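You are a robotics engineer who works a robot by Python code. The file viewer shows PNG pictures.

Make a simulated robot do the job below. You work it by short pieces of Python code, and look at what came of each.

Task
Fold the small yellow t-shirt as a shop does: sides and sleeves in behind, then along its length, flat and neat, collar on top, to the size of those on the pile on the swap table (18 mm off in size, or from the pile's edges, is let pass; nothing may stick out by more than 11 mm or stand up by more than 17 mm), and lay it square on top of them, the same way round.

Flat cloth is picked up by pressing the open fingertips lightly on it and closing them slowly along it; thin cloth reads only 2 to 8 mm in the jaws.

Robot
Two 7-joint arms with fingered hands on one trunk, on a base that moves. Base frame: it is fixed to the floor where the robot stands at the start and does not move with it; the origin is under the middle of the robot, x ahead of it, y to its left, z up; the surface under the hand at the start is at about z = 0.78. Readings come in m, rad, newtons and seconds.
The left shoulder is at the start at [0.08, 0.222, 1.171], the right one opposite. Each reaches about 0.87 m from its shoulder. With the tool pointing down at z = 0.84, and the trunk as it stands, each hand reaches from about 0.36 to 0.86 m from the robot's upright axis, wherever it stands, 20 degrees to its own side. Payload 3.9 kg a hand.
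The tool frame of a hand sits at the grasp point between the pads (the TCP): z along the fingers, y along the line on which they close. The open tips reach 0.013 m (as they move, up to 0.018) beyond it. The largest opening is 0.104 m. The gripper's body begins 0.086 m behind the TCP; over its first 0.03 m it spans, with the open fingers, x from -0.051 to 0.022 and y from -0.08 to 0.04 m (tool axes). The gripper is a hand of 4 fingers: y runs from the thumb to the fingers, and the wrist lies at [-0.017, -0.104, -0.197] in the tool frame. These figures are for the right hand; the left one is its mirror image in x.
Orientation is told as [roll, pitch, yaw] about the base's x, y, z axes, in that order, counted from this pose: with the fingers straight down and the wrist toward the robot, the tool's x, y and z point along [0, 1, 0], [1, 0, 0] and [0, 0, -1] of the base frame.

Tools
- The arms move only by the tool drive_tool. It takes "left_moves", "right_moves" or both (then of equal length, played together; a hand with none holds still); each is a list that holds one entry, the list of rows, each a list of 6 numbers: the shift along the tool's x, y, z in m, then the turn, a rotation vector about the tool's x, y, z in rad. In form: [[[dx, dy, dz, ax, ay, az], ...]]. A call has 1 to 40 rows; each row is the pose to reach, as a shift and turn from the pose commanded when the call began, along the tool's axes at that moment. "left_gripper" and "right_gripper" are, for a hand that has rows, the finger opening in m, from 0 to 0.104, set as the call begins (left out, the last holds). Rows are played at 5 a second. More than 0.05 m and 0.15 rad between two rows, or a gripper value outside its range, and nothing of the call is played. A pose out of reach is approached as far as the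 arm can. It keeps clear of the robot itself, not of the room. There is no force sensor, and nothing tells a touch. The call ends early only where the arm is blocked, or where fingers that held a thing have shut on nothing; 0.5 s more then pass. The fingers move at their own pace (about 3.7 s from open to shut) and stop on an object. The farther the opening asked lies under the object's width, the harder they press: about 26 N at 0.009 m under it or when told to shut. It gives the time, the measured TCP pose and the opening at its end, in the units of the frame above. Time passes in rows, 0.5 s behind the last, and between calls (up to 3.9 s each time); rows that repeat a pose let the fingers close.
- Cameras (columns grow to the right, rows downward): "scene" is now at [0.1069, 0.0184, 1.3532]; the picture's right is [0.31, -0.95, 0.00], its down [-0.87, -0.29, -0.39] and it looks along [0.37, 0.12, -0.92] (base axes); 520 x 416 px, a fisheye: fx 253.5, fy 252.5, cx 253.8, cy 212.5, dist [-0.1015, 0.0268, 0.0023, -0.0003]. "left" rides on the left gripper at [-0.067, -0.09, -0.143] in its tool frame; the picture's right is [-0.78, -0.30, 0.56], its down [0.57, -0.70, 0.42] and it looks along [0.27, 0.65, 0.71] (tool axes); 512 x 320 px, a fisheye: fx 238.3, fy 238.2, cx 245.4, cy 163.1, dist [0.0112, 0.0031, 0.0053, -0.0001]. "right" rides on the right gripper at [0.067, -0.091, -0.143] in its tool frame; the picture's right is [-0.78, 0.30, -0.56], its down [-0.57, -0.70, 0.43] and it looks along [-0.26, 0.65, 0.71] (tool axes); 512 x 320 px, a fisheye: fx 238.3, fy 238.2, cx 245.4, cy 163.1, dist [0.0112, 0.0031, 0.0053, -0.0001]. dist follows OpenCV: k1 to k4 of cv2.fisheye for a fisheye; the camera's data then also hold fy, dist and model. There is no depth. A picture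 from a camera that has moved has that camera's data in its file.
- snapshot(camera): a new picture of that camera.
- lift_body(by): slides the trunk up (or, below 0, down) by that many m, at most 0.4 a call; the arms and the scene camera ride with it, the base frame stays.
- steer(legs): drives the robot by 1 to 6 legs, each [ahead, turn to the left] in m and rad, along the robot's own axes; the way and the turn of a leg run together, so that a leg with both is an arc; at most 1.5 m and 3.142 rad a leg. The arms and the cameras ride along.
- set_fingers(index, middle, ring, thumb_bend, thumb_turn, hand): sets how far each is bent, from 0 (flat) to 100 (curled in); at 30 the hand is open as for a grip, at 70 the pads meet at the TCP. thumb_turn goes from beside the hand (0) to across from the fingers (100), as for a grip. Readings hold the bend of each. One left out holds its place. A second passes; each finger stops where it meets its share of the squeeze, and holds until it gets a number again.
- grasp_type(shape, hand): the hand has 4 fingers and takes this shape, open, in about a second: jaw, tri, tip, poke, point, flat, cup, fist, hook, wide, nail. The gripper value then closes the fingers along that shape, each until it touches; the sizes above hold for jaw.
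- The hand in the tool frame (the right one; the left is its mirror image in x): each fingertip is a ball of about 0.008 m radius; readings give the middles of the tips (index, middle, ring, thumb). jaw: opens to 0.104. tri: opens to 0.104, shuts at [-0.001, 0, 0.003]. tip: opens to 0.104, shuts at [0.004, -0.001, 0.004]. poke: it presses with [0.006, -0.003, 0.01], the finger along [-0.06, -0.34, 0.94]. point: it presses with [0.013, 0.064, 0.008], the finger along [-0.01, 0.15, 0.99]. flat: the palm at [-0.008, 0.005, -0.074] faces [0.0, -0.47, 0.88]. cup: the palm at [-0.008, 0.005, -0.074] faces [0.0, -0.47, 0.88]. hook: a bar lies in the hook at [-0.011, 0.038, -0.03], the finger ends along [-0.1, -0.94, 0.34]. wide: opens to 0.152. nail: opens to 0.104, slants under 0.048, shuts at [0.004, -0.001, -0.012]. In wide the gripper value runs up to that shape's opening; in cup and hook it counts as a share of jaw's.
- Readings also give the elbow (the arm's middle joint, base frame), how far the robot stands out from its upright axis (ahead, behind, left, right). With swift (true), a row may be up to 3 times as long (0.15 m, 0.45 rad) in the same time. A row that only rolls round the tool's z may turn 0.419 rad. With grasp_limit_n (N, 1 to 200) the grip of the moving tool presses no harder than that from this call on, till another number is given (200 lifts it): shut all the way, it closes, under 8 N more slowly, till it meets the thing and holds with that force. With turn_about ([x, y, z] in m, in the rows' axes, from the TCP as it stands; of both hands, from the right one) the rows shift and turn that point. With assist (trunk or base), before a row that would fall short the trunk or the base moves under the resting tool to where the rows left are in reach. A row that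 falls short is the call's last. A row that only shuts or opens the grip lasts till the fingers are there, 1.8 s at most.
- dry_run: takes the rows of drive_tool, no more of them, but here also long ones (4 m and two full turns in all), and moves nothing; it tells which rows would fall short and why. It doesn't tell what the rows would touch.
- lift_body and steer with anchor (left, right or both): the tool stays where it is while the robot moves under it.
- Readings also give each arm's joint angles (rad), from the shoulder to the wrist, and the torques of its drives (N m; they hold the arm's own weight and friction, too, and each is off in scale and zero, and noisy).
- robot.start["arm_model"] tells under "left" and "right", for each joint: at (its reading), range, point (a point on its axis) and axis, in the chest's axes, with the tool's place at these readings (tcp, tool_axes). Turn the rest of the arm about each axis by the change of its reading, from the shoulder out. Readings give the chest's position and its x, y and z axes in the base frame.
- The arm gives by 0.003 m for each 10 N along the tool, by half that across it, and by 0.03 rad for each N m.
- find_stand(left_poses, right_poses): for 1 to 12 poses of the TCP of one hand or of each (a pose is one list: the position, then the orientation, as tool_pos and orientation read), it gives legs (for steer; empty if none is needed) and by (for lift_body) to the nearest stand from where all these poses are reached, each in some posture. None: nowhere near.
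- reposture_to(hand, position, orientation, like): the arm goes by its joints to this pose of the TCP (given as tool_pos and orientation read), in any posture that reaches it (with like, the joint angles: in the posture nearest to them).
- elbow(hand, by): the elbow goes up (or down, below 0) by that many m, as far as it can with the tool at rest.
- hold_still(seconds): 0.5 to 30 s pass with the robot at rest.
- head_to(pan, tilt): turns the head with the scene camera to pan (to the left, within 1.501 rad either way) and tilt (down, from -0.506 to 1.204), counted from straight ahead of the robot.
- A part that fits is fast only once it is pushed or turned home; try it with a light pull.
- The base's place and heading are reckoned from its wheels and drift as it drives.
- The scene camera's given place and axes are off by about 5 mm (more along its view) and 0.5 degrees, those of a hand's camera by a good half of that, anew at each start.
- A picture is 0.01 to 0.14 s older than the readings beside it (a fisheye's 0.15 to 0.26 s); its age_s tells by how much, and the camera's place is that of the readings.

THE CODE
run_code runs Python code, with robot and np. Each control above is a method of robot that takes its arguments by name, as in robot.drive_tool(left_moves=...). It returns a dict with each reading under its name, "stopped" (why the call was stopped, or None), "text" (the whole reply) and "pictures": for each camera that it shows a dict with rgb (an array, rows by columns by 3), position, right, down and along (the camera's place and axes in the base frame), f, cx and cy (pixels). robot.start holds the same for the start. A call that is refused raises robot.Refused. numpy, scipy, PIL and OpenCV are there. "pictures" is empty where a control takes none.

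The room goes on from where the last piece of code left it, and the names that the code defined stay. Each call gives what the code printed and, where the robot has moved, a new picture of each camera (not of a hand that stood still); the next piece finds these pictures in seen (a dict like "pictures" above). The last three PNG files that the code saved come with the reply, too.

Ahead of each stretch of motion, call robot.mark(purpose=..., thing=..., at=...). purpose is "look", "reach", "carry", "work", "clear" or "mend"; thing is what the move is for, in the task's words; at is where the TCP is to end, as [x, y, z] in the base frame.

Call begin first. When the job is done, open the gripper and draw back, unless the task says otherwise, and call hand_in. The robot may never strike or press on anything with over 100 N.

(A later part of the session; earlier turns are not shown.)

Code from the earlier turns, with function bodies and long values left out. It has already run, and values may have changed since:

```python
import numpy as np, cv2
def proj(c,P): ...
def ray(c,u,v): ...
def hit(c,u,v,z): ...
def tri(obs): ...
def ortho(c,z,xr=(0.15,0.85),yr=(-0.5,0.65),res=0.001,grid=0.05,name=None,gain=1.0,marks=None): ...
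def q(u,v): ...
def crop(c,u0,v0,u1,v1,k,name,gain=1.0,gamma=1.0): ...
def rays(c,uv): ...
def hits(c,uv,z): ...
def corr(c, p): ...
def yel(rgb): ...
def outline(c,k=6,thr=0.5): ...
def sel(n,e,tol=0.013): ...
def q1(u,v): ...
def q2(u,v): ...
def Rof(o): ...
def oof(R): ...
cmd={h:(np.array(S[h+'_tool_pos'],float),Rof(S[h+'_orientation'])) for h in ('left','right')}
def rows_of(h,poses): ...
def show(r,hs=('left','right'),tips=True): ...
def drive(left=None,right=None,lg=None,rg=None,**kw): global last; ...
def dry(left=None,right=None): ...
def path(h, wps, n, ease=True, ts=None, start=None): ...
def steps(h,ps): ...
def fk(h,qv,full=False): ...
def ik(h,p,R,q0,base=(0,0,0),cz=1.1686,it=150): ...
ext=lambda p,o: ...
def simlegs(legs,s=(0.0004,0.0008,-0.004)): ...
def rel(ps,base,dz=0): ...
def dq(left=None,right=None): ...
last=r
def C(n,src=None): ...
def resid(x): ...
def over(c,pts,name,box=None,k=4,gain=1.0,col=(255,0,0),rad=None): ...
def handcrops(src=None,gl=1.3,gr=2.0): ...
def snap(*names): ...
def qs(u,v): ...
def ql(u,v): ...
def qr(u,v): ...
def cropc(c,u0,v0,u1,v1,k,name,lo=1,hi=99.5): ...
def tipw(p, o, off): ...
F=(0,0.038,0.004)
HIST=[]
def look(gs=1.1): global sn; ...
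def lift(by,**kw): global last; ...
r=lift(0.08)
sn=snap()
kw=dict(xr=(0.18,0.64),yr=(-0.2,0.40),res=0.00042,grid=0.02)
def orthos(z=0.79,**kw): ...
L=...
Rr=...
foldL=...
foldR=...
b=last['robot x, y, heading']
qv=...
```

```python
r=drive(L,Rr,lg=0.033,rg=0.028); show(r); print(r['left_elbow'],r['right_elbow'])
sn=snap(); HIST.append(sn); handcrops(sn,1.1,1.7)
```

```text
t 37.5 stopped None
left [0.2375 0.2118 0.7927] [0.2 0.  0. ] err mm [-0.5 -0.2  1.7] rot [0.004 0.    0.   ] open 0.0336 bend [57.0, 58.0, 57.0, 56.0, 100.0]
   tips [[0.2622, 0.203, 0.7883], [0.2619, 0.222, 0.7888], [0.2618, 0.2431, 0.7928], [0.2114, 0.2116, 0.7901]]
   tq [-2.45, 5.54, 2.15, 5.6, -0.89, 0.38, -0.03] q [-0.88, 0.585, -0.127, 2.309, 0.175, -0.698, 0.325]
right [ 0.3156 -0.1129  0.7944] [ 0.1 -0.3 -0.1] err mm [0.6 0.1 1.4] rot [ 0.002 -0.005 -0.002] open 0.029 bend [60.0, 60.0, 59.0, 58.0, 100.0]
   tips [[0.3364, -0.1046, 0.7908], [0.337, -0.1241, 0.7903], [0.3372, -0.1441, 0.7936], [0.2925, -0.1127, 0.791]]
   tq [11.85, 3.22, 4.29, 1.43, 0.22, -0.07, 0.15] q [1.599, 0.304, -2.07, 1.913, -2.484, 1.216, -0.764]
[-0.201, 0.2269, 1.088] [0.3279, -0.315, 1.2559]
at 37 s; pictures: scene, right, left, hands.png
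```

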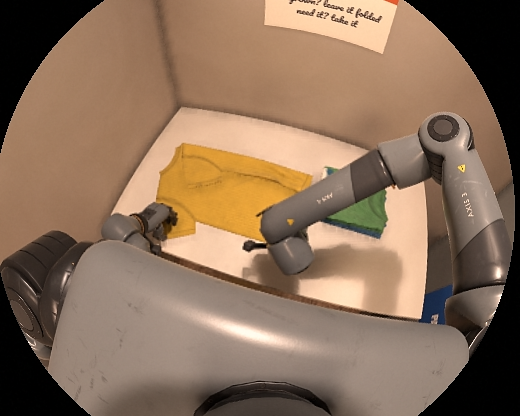

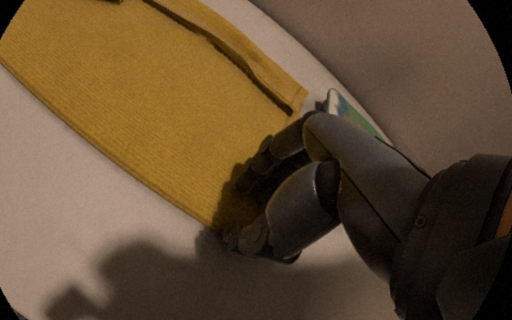

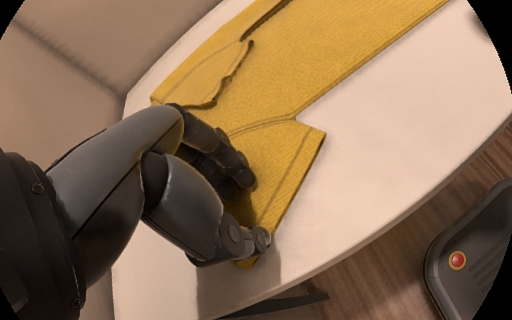

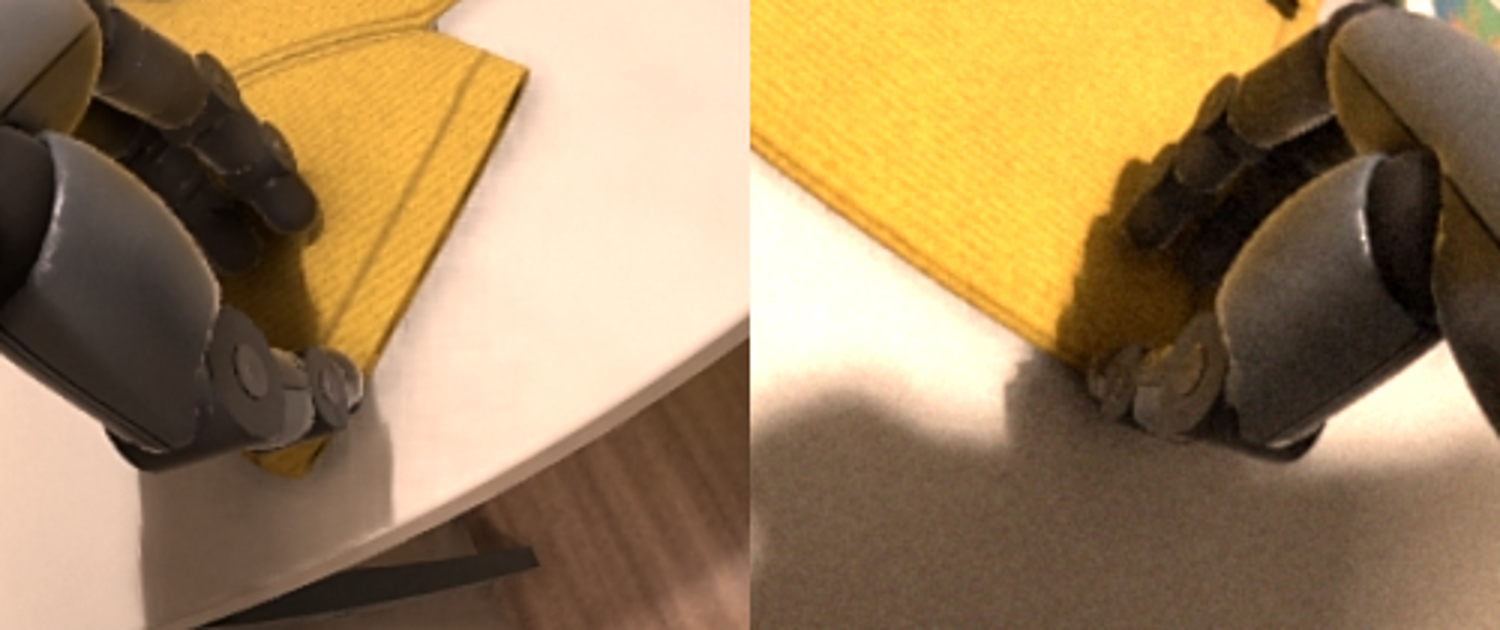

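```python
robot.mark(purpose='work',thing='pinch the near sleeve and near hem corner of the yellow t-shirt',at=[0.255,0.212,0.79])
fr=[0.25,0.5,0.75,1,1,1,1]
L=[ext((0.238+0.017*f,0.212,0.790),(0,0,0)) for f in fr]
Rr=[ext((0.315+0.015*f,-0.113,0.7915),(0,0,0)) for f in fr]
r=drive(L,Rr,lg=0.0,rg=0.0,grasp_limit_n=6); show(r)
robot.mark(purpose='work',thing='fold the near side and sleeve of the yellow t-shirt in',at=[0.475,0.212,0.825])
L=path('left',[((0.260,0.212,0.812),(0,1,0)),((0.287,0.212,0.858),(0,9,0))],6)
Rr=path('right',[((0.332,-0.113,0.803),(0,1,0)),((0.340,-0.114,0.820),(0,9,0))],6)
r=drive(L,Rr,lg=0.0,rg=0.0,grasp_limit_n=15); show(r)
def look(gs=1.1,box=(110,90,390,290)):
    global sn
    sn=snap(); HIST.append(sn)
    crop(sn['scene'],*box,5,'c1.png',gs)
    crop(sn['left'],150,0,512,320,3,'c2.png',1.0)
    crop(sn['right'],0,0,362,320,3,'c3.png',1.6)
look()
```

```text
t 39.4 stopped None
left [0.2553 0.2121 0.7935] [ 0.3 -0.1 -0.1] err mm [0.3 0.1 3.5] rot [ 0.006 -0.001 -0.002] open 0.0 bend [70.0, 71.0, 72.0, 70.0, 100.0]
   tips [[0.2586, 0.2047, 0.789], [0.2585, 0.223, 0.7882], [0.2546, 0.2408, 0.7935], [0.2442, 0.2121, 0.7896]]
   tq [-2.5, 4.62, 2.4, 4.54, -1.12, 0.29, -0.1] q [-0.817, 0.592, -0.133, 2.288, 0.185, -0.735, 0.333]
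right [ 0.3305 -0.1125  0.795 ] [ 0.2 -0.2  0. ] err mm [0.5 0.5 3.5] rot [ 0.003 -0.004  0.   ] open 0.0 bend [69.0, 71.0, 72.0, 70.0, 100.0]
   tips [[0.3328, -0.1061, 0.7906], [0.3342, -0.1228, 0.7908], [0.33, -0.1418, 0.7945], [0.319, -0.1125, 0.7911]]
   tq [10.88, 3.56, 2.43, 1.52, 0.9, -0.15, -0.02] q [1.607, 0.319, -2.072, 1.883, -2.473, 1.176, -0.796]
t 41.4 stopped None
left [0.2867 0.2124 0.8586] [ 0.1  9.  -0.1] err mm [-0.3  0.4  0.6] rot [ 0.002 -0.    -0.002] open 0.0 bend [70.0, 71.0, 72.0, 70.0, 100.0]
   tips [[0.289, 0.2064, 0.8545], [0.289, 0.2233, 0.8543], [0.2859, 0.2411, 0.8586], [0.2757, 0.2135, 0.8572]]
   tq [1.11, 6.78, 4.0, 5.65, -1.58, 0.69, -0.06] q [-0.63, 0.761, -0.051, 2.414, 0.422, -1.143, 0.422]
right [ 0.3398 -0.1138  0.8208] [-0.1  8.8  0.1] err mm [-0.2  0.2  0.8] rot [-0.002 -0.003  0.002] open 0.0 bend [70.0, 71.0, 72.0, 70.0, 100.0]
   tips [[0.3405, -0.1066, 0.8174], [0.3428, -0.1241, 0.8161], [0.3393, -0.1431, 0.8205], [0.3288, -0.1168, 0.8191]]
   tq [14.47, 4.55, 5.36, 0.14, 0.12, 0.33, 0.18] q [1.682, 0.44, -2.04, 1.869, -2.241, 0.993, -1.018]
at 42 s; pictures: scene, right, left, c1.png, c2.png, c3.png
```

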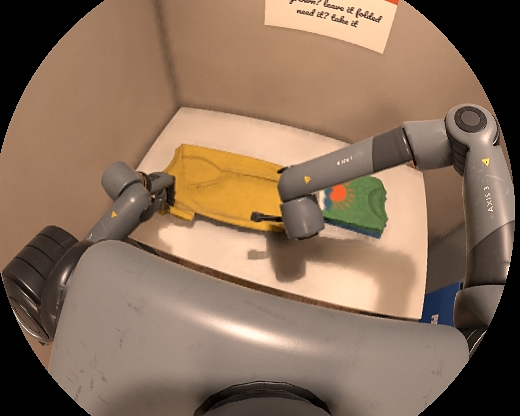

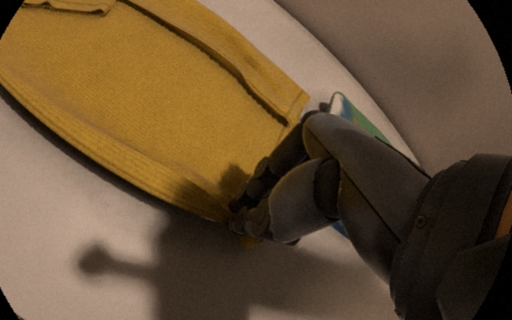

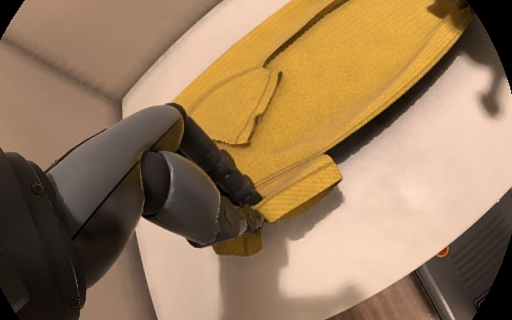

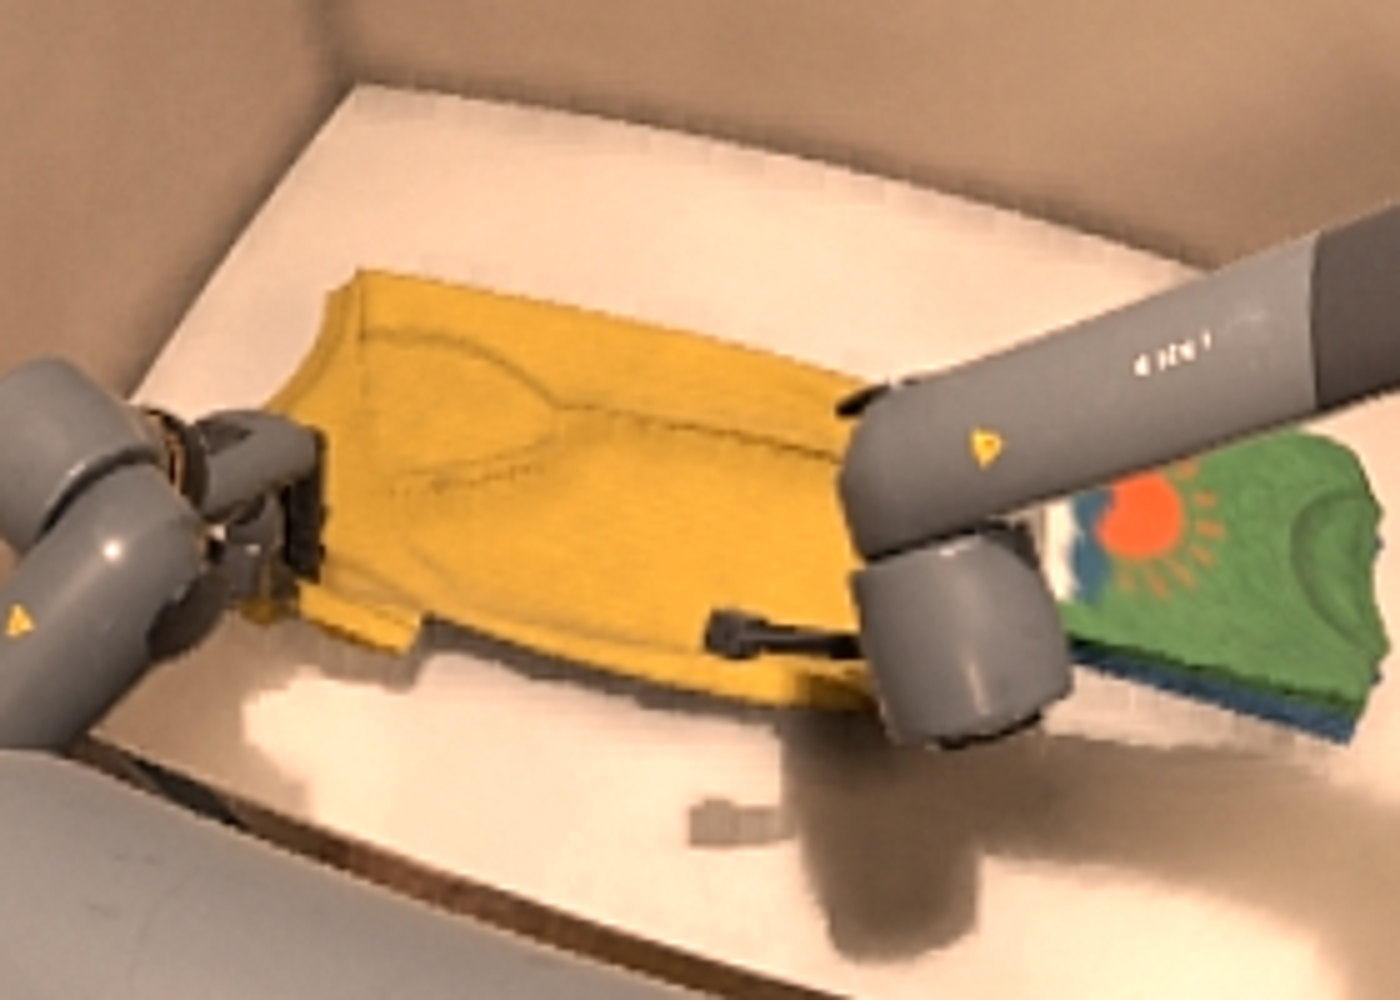

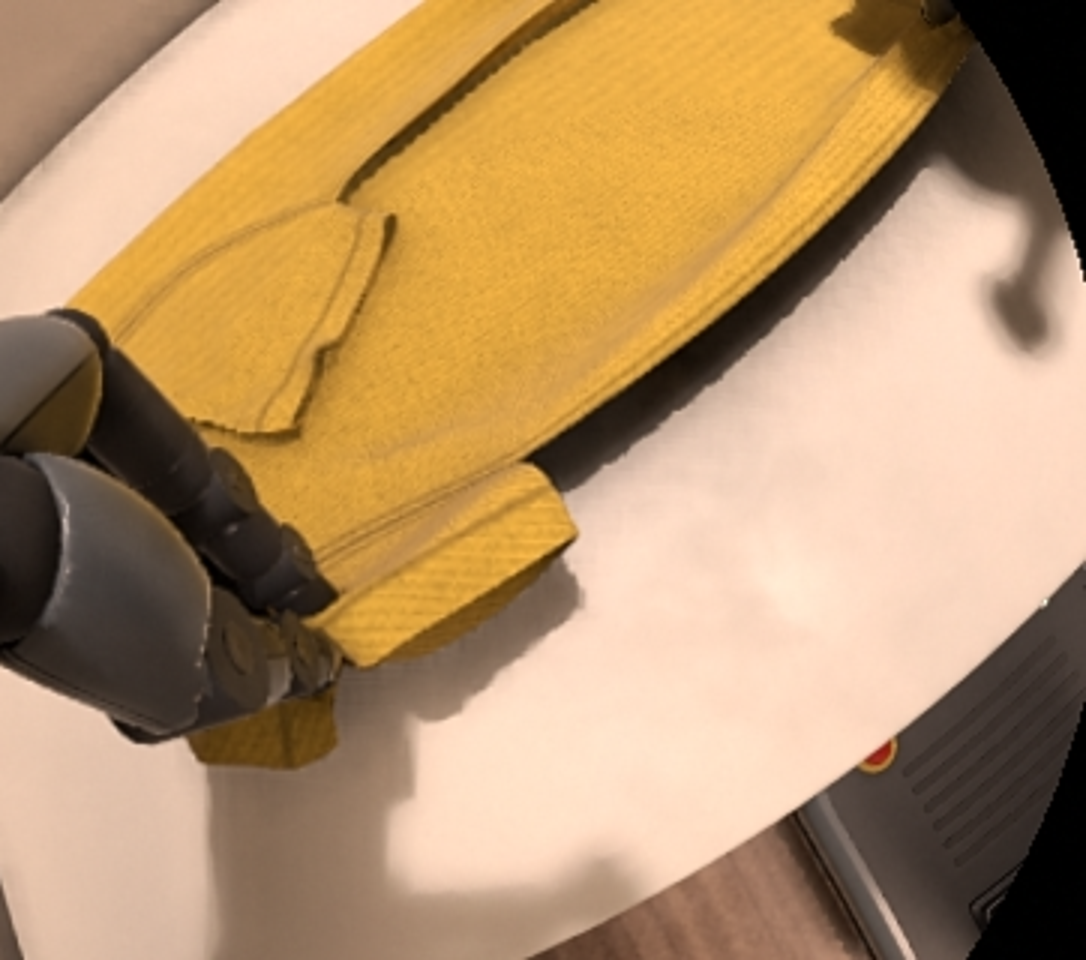

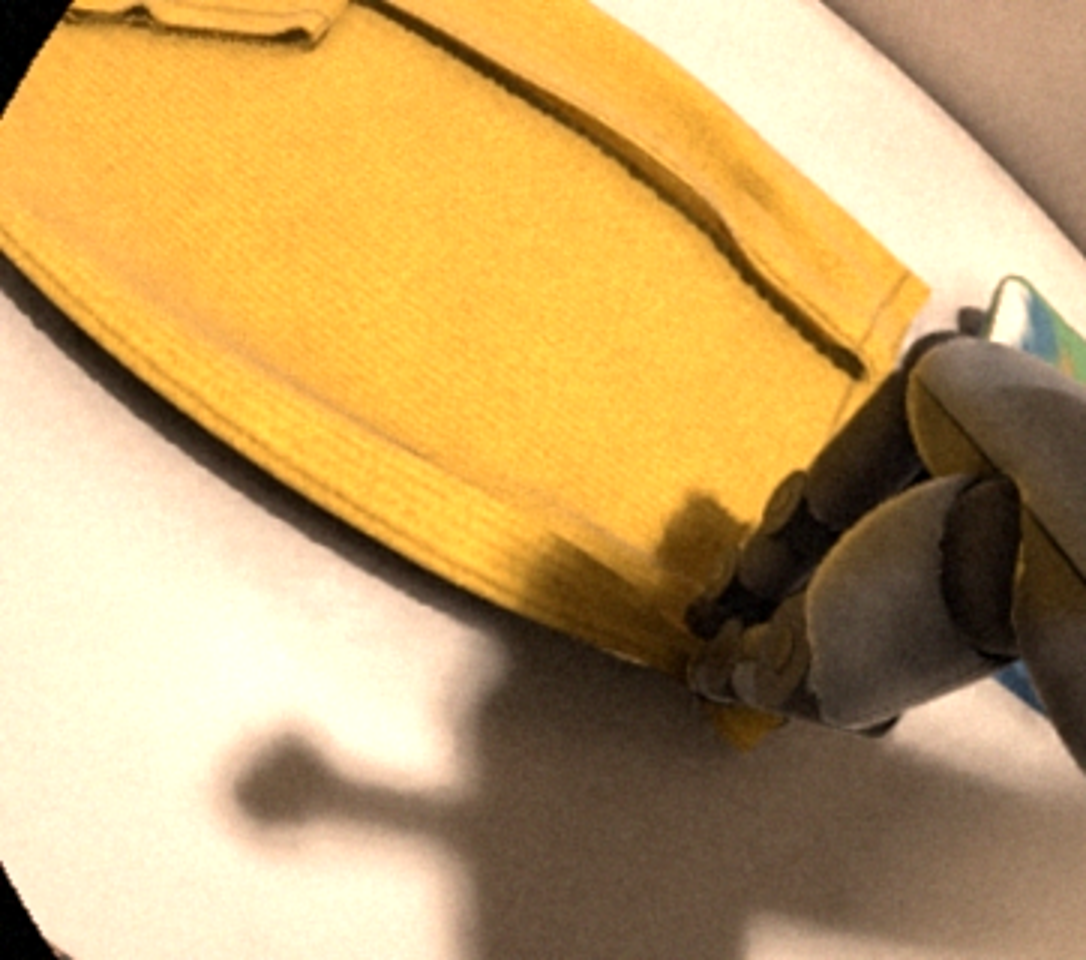

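```python
ts=[0.2,0.4,0.6,0.8,1.0]
L=path('left',[((0.328,0.213,0.888),(0,16,0)),((0.371,0.214,0.898),(0,24,0)),((0.414,0.215,0.887),(0,31,0)),((0.449,0.215,0.860),(0,38,0)),((0.470,0.215,0.829),(0,45,0))],16,ts=ts)
Rr=path('right',[((0.350,-0.115,0.830),(0,16,0)),((0.363,-0.116,0.834),(0,24,0)),((0.375,-0.116,0.831),(0,31,0)),((0.384,-0.116,0.824),(0,38,0)),((0.389,-0.116,0.816),(0,45,0))],16,ts=ts)
print(steps('left',L),steps('right',Rr),dq(L,Rr))
r=drive(L,Rr); show(r); print(r['left_elbow'],r['right_elbow'])
look()
ortho(C('scene',sn),0.787,name='c1.png',xr=(0.28,0.64),yr=(-0.2,0.40),res=0.00042,grid=0.02);
```

```text
(np.float64(0.0192), 0.056) (np.float64(0.0056), 0.056) every row is in reach
t 45.2 stopped None
left [0.4692 0.2154 0.8292] [ 0.  45.  -0.2] err mm [-0.8  0.4  0.2] rot [-0.    -0.    -0.003] open 0.0 bend [70.0, 71.0, 72.0, 70.0, 100.0]
   tips [[0.4686, 0.2094, 0.8245], [0.4685, 0.2263, 0.8244], [0.4686, 0.2441, 0.8296], [0.4595, 0.2165, 0.8345]]
   tq [16.87, 10.37, 5.11, 4.57, -1.3, -0.01, -0.03] q [0.545, 0.693, -0.49, 1.299, 0.892, -1.686, 0.318]
right [ 0.3893 -0.1164  0.8156] [ 0.3 44.8  0.4] err mm [ 0.3 -0.4 -0.4] rot [ 0.004 -0.003  0.003] open 0.0 bend [70.0, 71.0, 72.0, 70.0, 100.0]
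   tips [[0.3879, -0.1092, 0.8125], [0.3882, -0.1269, 0.8088], [0.3888, -0.1457, 0.8156], [0.3794, -0.1195, 0.8206]]
   tq [17.08, 4.78, 6.74, -1.05, 0.93, 0.15, 0.04] q [1.417, 0.506, -1.901, 1.232, -1.279, 1.004, -2.243]
[0.1849, 0.2592, 1.071] [0.3232, -0.384, 1.2227]
at 45 s; pictures: scene, right, left, c2.png, c3.png, c1.png
```

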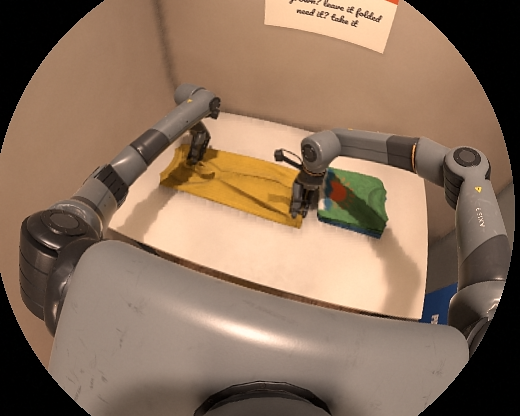

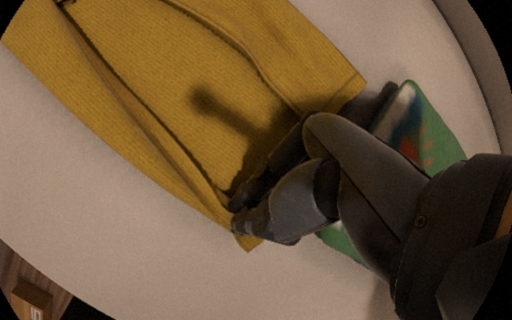

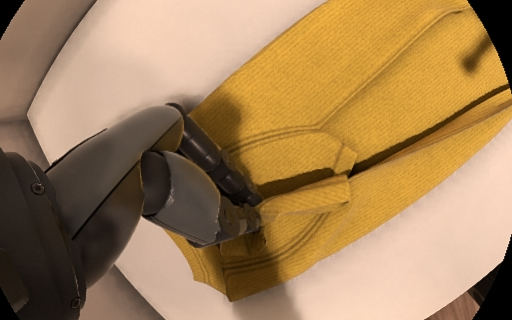

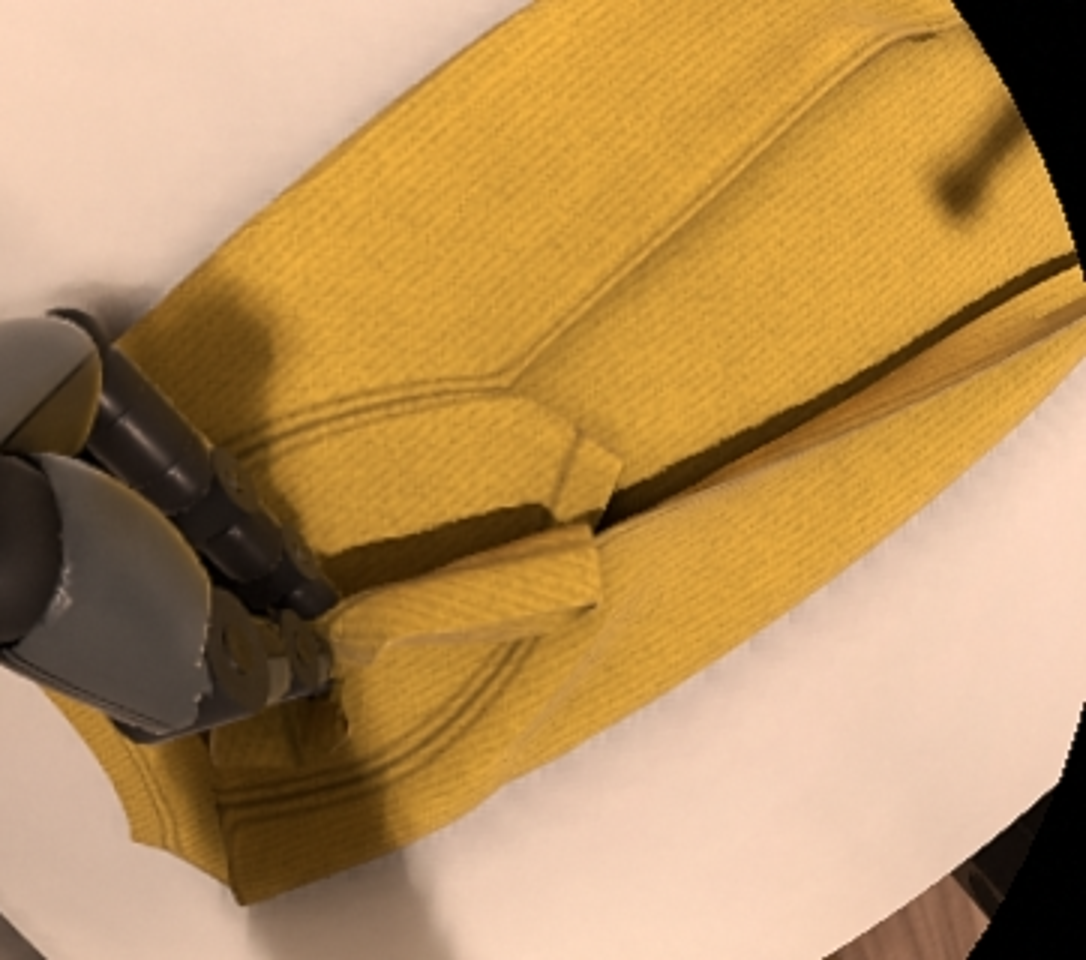

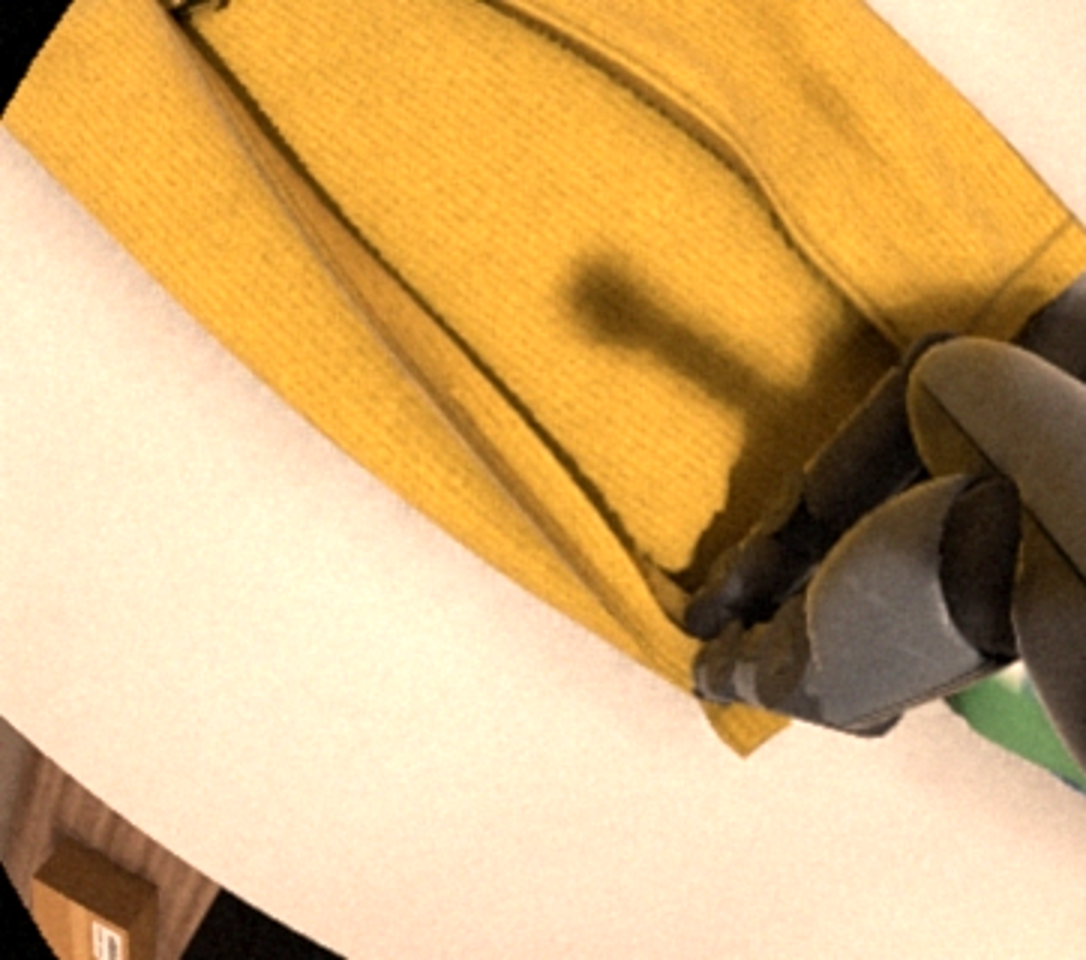

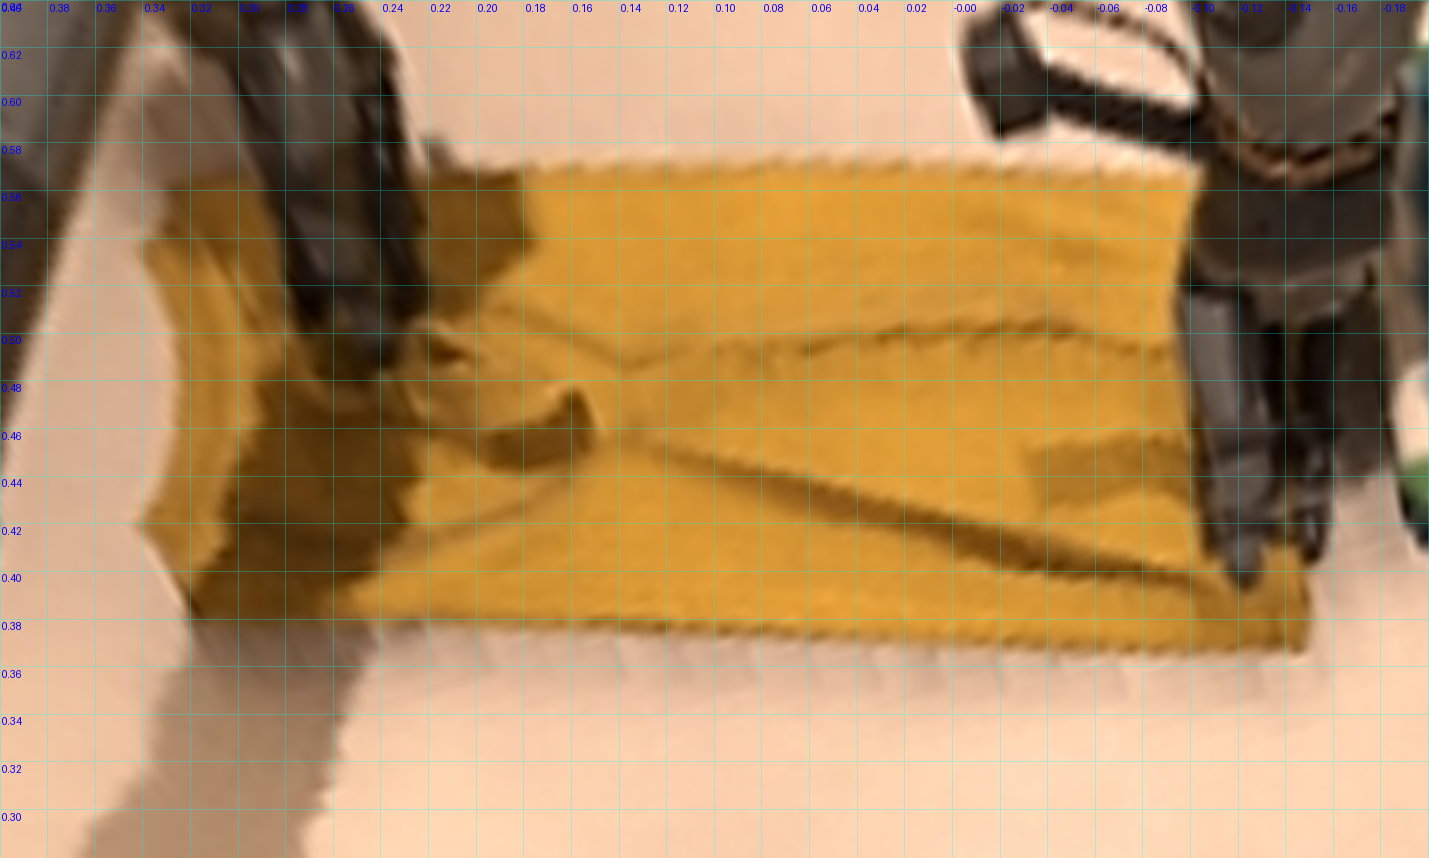

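```python
robot.mark(purpose='clear',thing='let go of the near side and sleeve',at=[0.485,0.215,0.826])
L=path('left',[((0.470,0.215,0.824),(0,42,0)),((0.485,0.215,0.826),(0,27,0))],6,ease=False,ts=[0.35,1])
Rr=path('right',[((0.395,-0.116,0.818),(0,42,0)),((0.412,-0.116,0.824),(0,27,0))],6,ease=False,ts=[0.35,1])
r=drive(L,Rr,lg=0.045,rg=0.045); show(r)
look()
ortho(C('scene',sn),0.787,name='c1.png',xr=(0.28,0.64),yr=(-0.2,0.40),res=0.00042,grid=0.02);
```

```text
t 47.0 stopped None
left [0.4845 0.2153 0.8264] [ 0.3 27.  -0.1] err mm [-0.5  0.3  0.4] rot [ 0.004 -0.    -0.004] open 0.0444 bend [52.0, 53.0, 53.0, 53.0, 100.0]
   tips [[0.509, 0.2055, 0.8089], [0.5093, 0.2261, 0.8094], [0.5112, 0.2472, 0.8127], [0.4555, 0.215, 0.8375]]
   tq [15.47, 9.13, 5.64, 4.55, -1.14, 0.19, -0.06] q [0.346, 0.754, -0.412, 1.571, 0.756, -1.443, 0.382]
right [ 0.4123 -0.1163  0.8235] [ 0.1 26.9  0.1] err mm [ 0.3 -0.3 -0.5] rot [ 0.002 -0.001  0.001] open 0.0454 bend [53.0, 53.0, 53.0, 52.0, 100.0]
   tips [[0.4375, -0.1063, 0.8068], [0.4378, -0.1277, 0.8055], [0.4384, -0.1481, 0.8105], [0.3828, -0.1164, 0.8354]]
   tq [17.42, 5.55, 6.66, -1.33, 0.69, -0.07, 0.08] q [1.578, 0.536, -1.995, 1.447, -1.587, 0.812, -1.862]
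at 47 s; pictures: scene, right, left, c2.png, c3.png, c1.png
```

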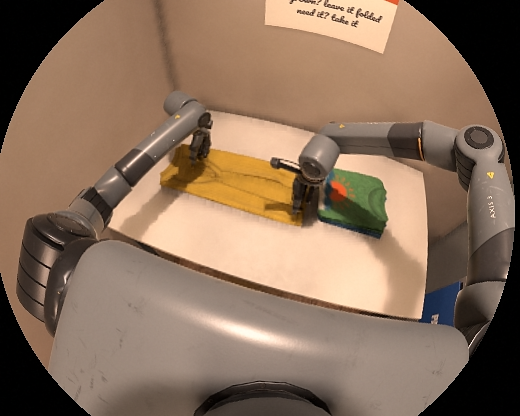

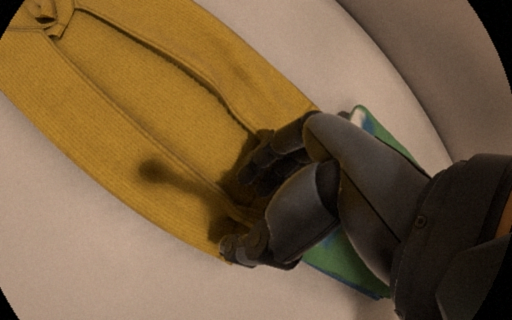

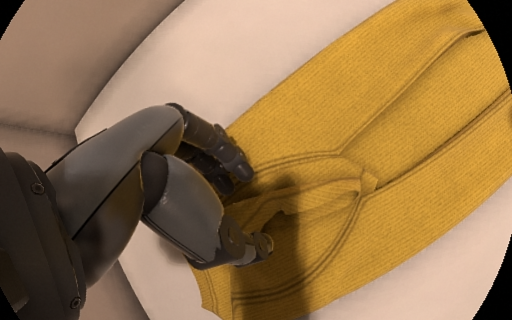

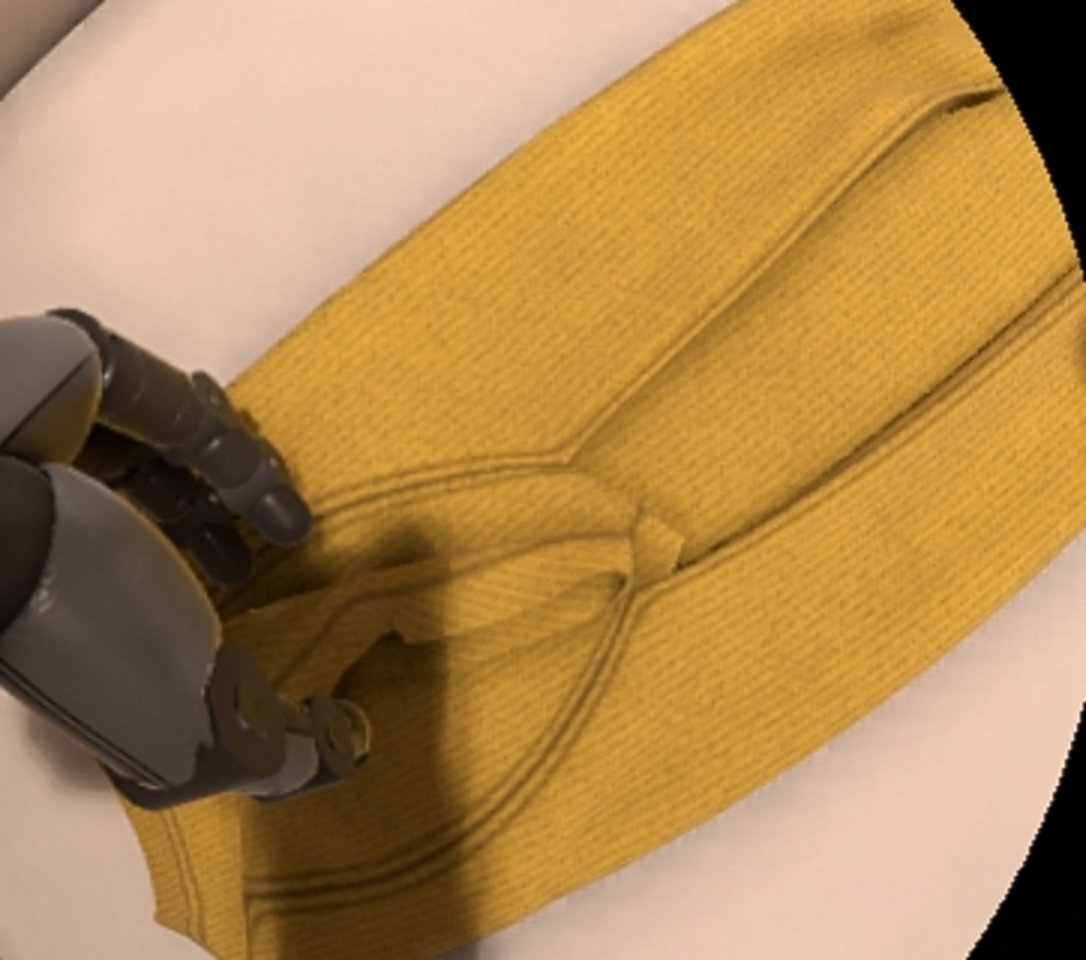

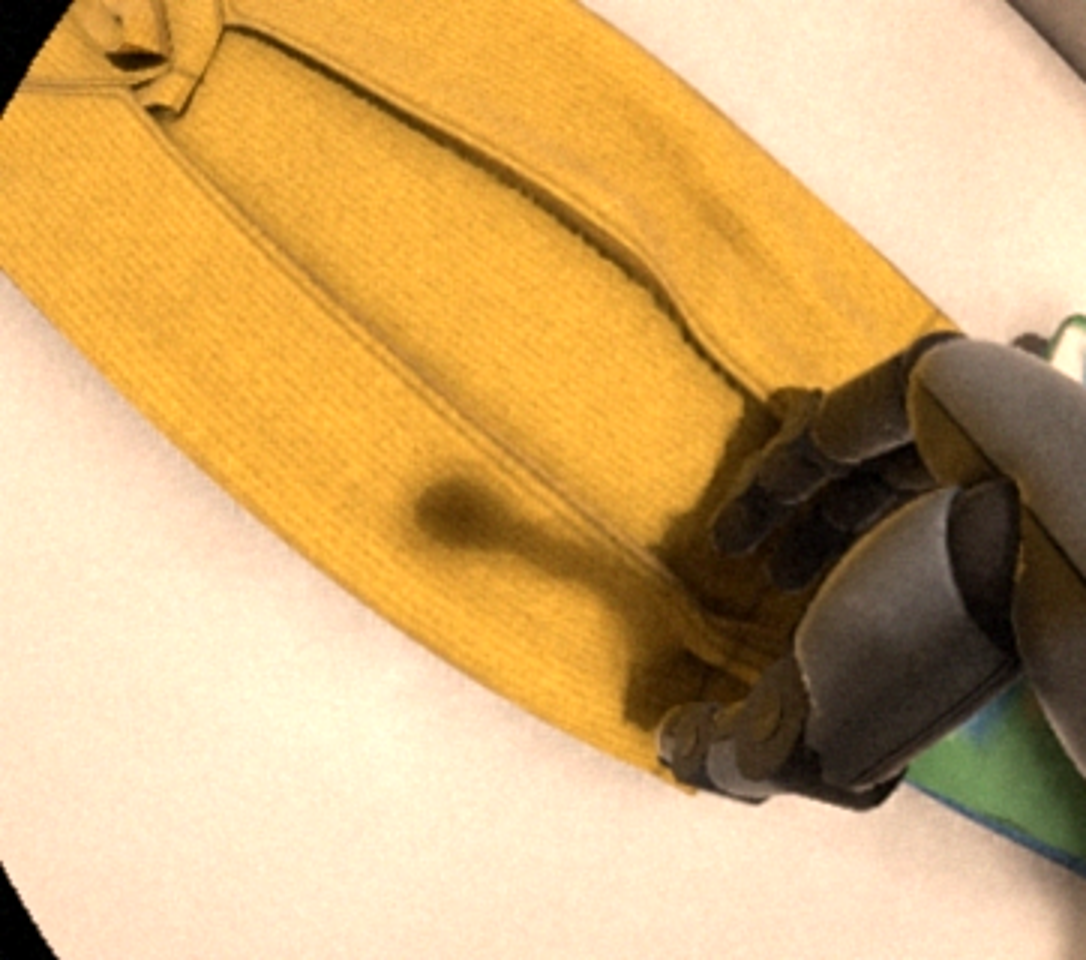

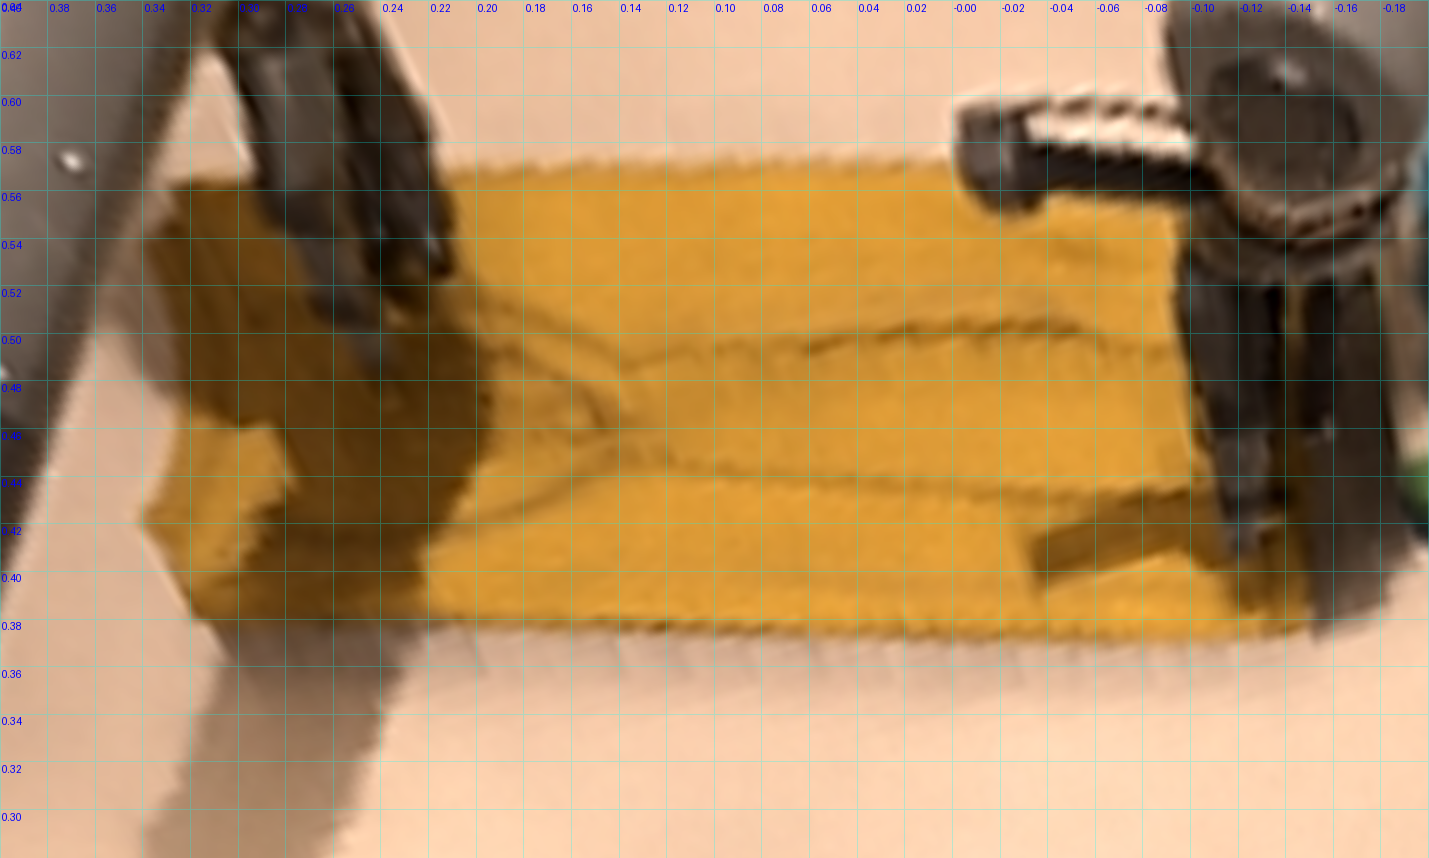

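```python
ortho(C('left',sn),0.797,name='o_l.png',xr=(0.34,0.60),yr=(0.08,0.36),res=0.00028,grid=0.02,gain=1.3)
ortho(C('right',sn),0.792,name='o_r.png',xr=(0.34,0.60),yr=(-0.2,0.08),res=0.00028,grid=0.02,gain=2.2)
ortho(C('scene',sn),0.795,name='o_s.png',xr=(0.34,0.60),yr=(-0.2,0.36),res=0.0004,grid=0.02,gain=1.8);
```

```text
at 47 s; pictures: o_l.png, o_r.png, o_s.png
```

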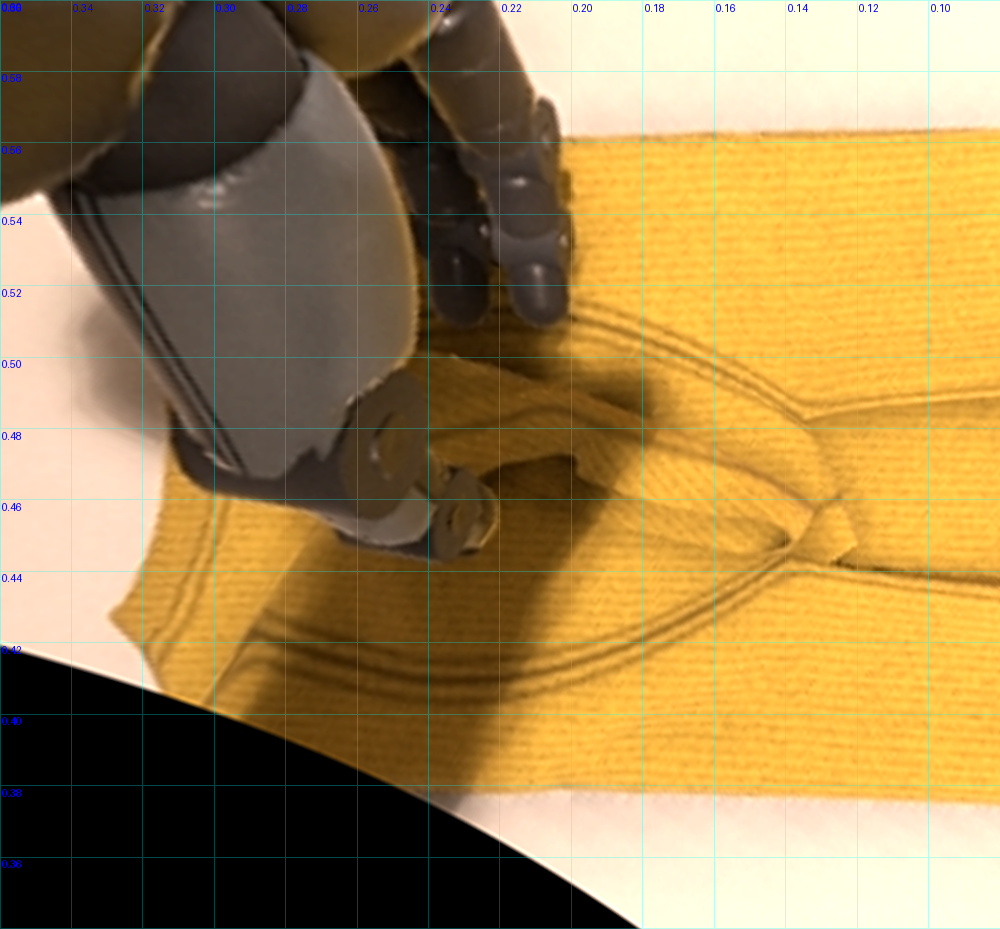

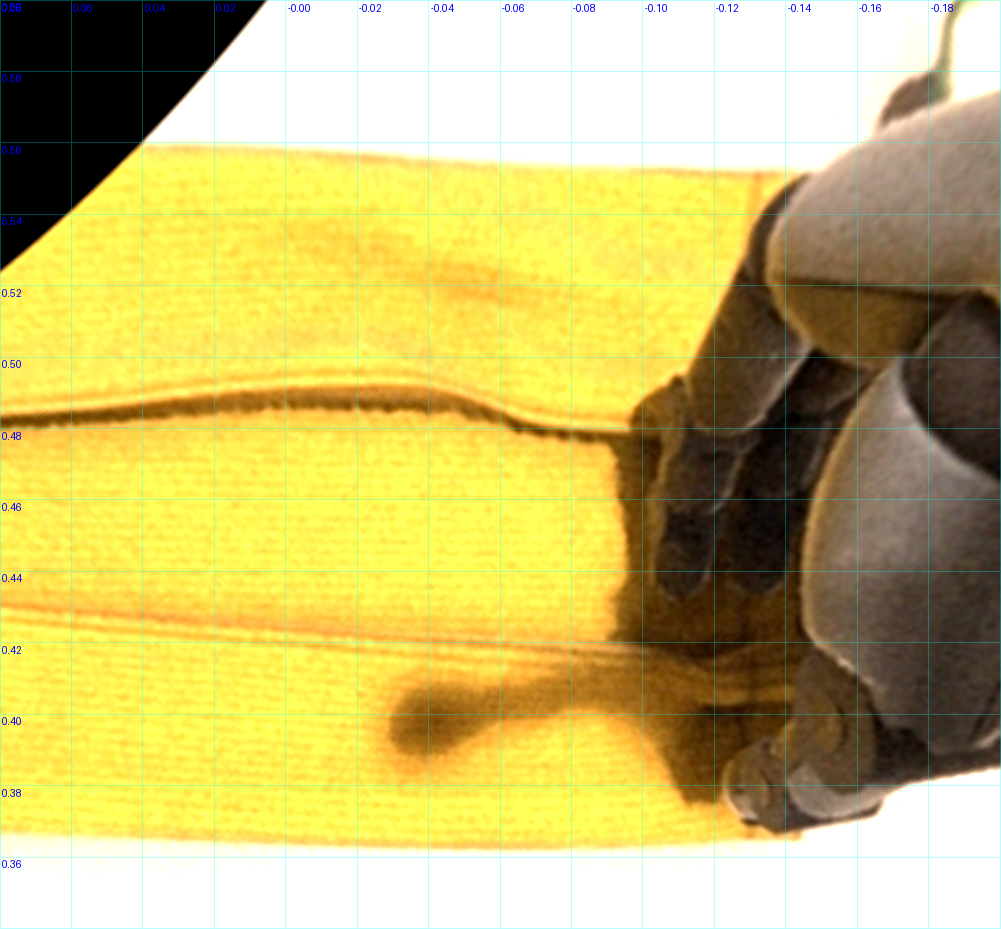

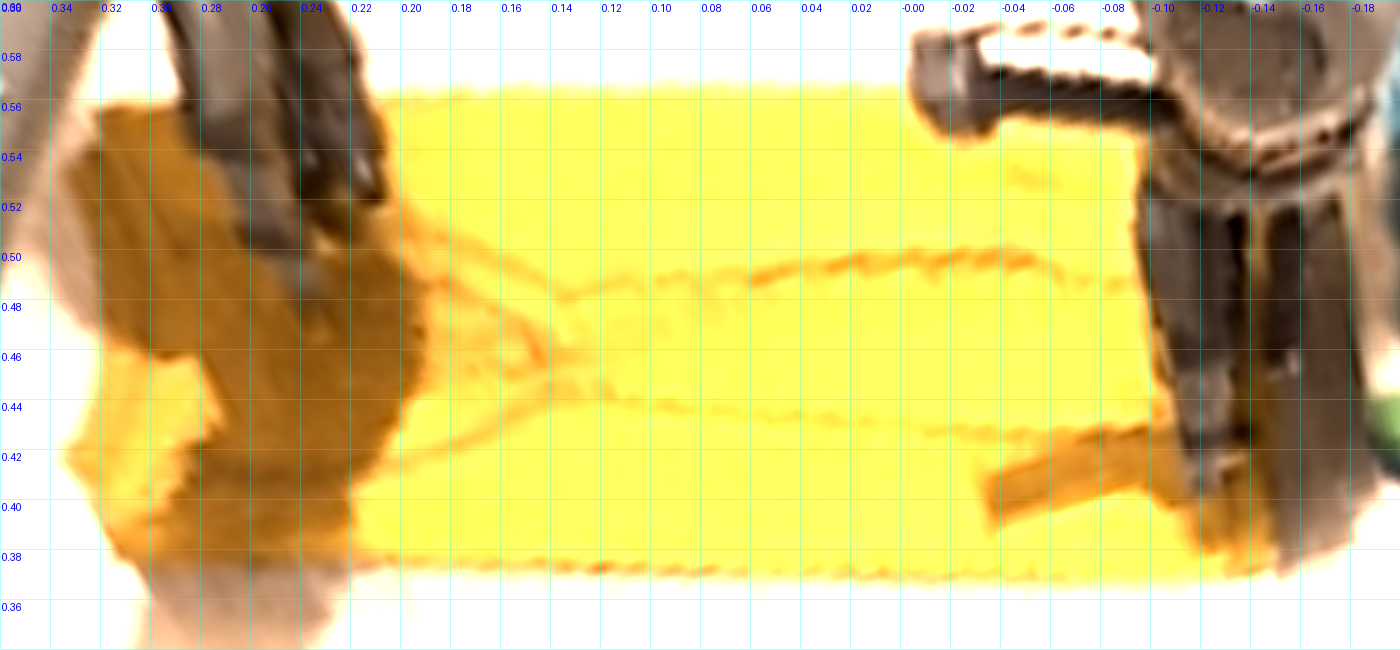

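```python
T=(0,-0.0385,0.003)
robot.mark(purpose='work',thing='smooth the turned-back near cuff and hem corner',at=[0.56,0.205,0.81])
ts=[0.28,0.5,0.72,1.0]
L=path('left',[tipw((0.440,0.208,0.820),(0,5,0),T),tipw((0.440,0.205,0.798),(0,-10,0),T),tipw((0.478,0.205,0.7965),(0,-10,0),T),tipw((0.520,0.205,0.798),(0,-10,0),T)],18,ts=ts,ease=False)
Rr=path('right',[tipw((0.384,-0.124,0.820),(0,5,0),T),tipw((0.388,-0.127,0.799),(0,-10,0),T),tipw((0.405,-0.127,0.7975),(0,-10,0),T),tipw((0.425,-0.127,0.799),(0,-10,0),T)],18,ts=ts,ease=False)
L+=path('left',[tipw((0.528,0.205,0.835),(0,-6,0),T)],3,start=L[-1]); Rr+=path('right',[tipw((0.432,-0.127,0.835),(0,-6,0),T)],3,start=Rr[-1])
print(steps('left',L),steps('right',Rr),dq(L,Rr))
r=drive(L,Rr,lg=0.06,rg=0.06); show(r); print(r['left_elbow'],r['right_elbow'])
look()
```

```text
(np.float64(0.0156), 0.087) (np.float64(0.0151), 0.087) every row is in reach
t 51.6 stopped None
left [0.5655 0.2049 0.8422] [ 0.  -5.9 -0.1] err mm [-0.5 -0.1  0.2] rot [ 0.     0.002 -0.002] open 0.0596 bend [47.0, 47.0, 47.0, 47.0, 100.0]
   tips [[0.6024, 0.1942, 0.8422], [0.6047, 0.2159, 0.8421], [0.6039, 0.2382, 0.8456], [0.5275, 0.2052, 0.8352]]
   tq [13.08, 9.15, 4.98, 5.48, -1.41, 0.76, -0.04] q [0.197, 0.684, -0.361, 1.639, 0.391, -0.885, 0.478]
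right [ 0.4692 -0.1269  0.842 ] [-0.1 -6.2  0.2] err mm [-0.8  0.1 -0. ] rot [-0.002 -0.003  0.003] open 0.0584 bend [47.0, 47.0, 47.0, 48.0, 100.0]
   tips [[0.5055, -0.1168, 0.8422], [0.5064, -0.1383, 0.8419], [0.5069, -0.1594, 0.8465], [0.431, -0.127, 0.8347]]
   tq [16.33, 5.53, 5.27, -1.59, -0.08, 0.39, 0.14] q [1.744, 0.435, -2.114, 1.693, -2.402, 0.942, -0.981]
[0.0948, 0.2709, 1.0291] [0.3269, -0.339, 1.3091]
at 52 s; pictures: scene, right, left, c1.png, c2.png, c3.png
```

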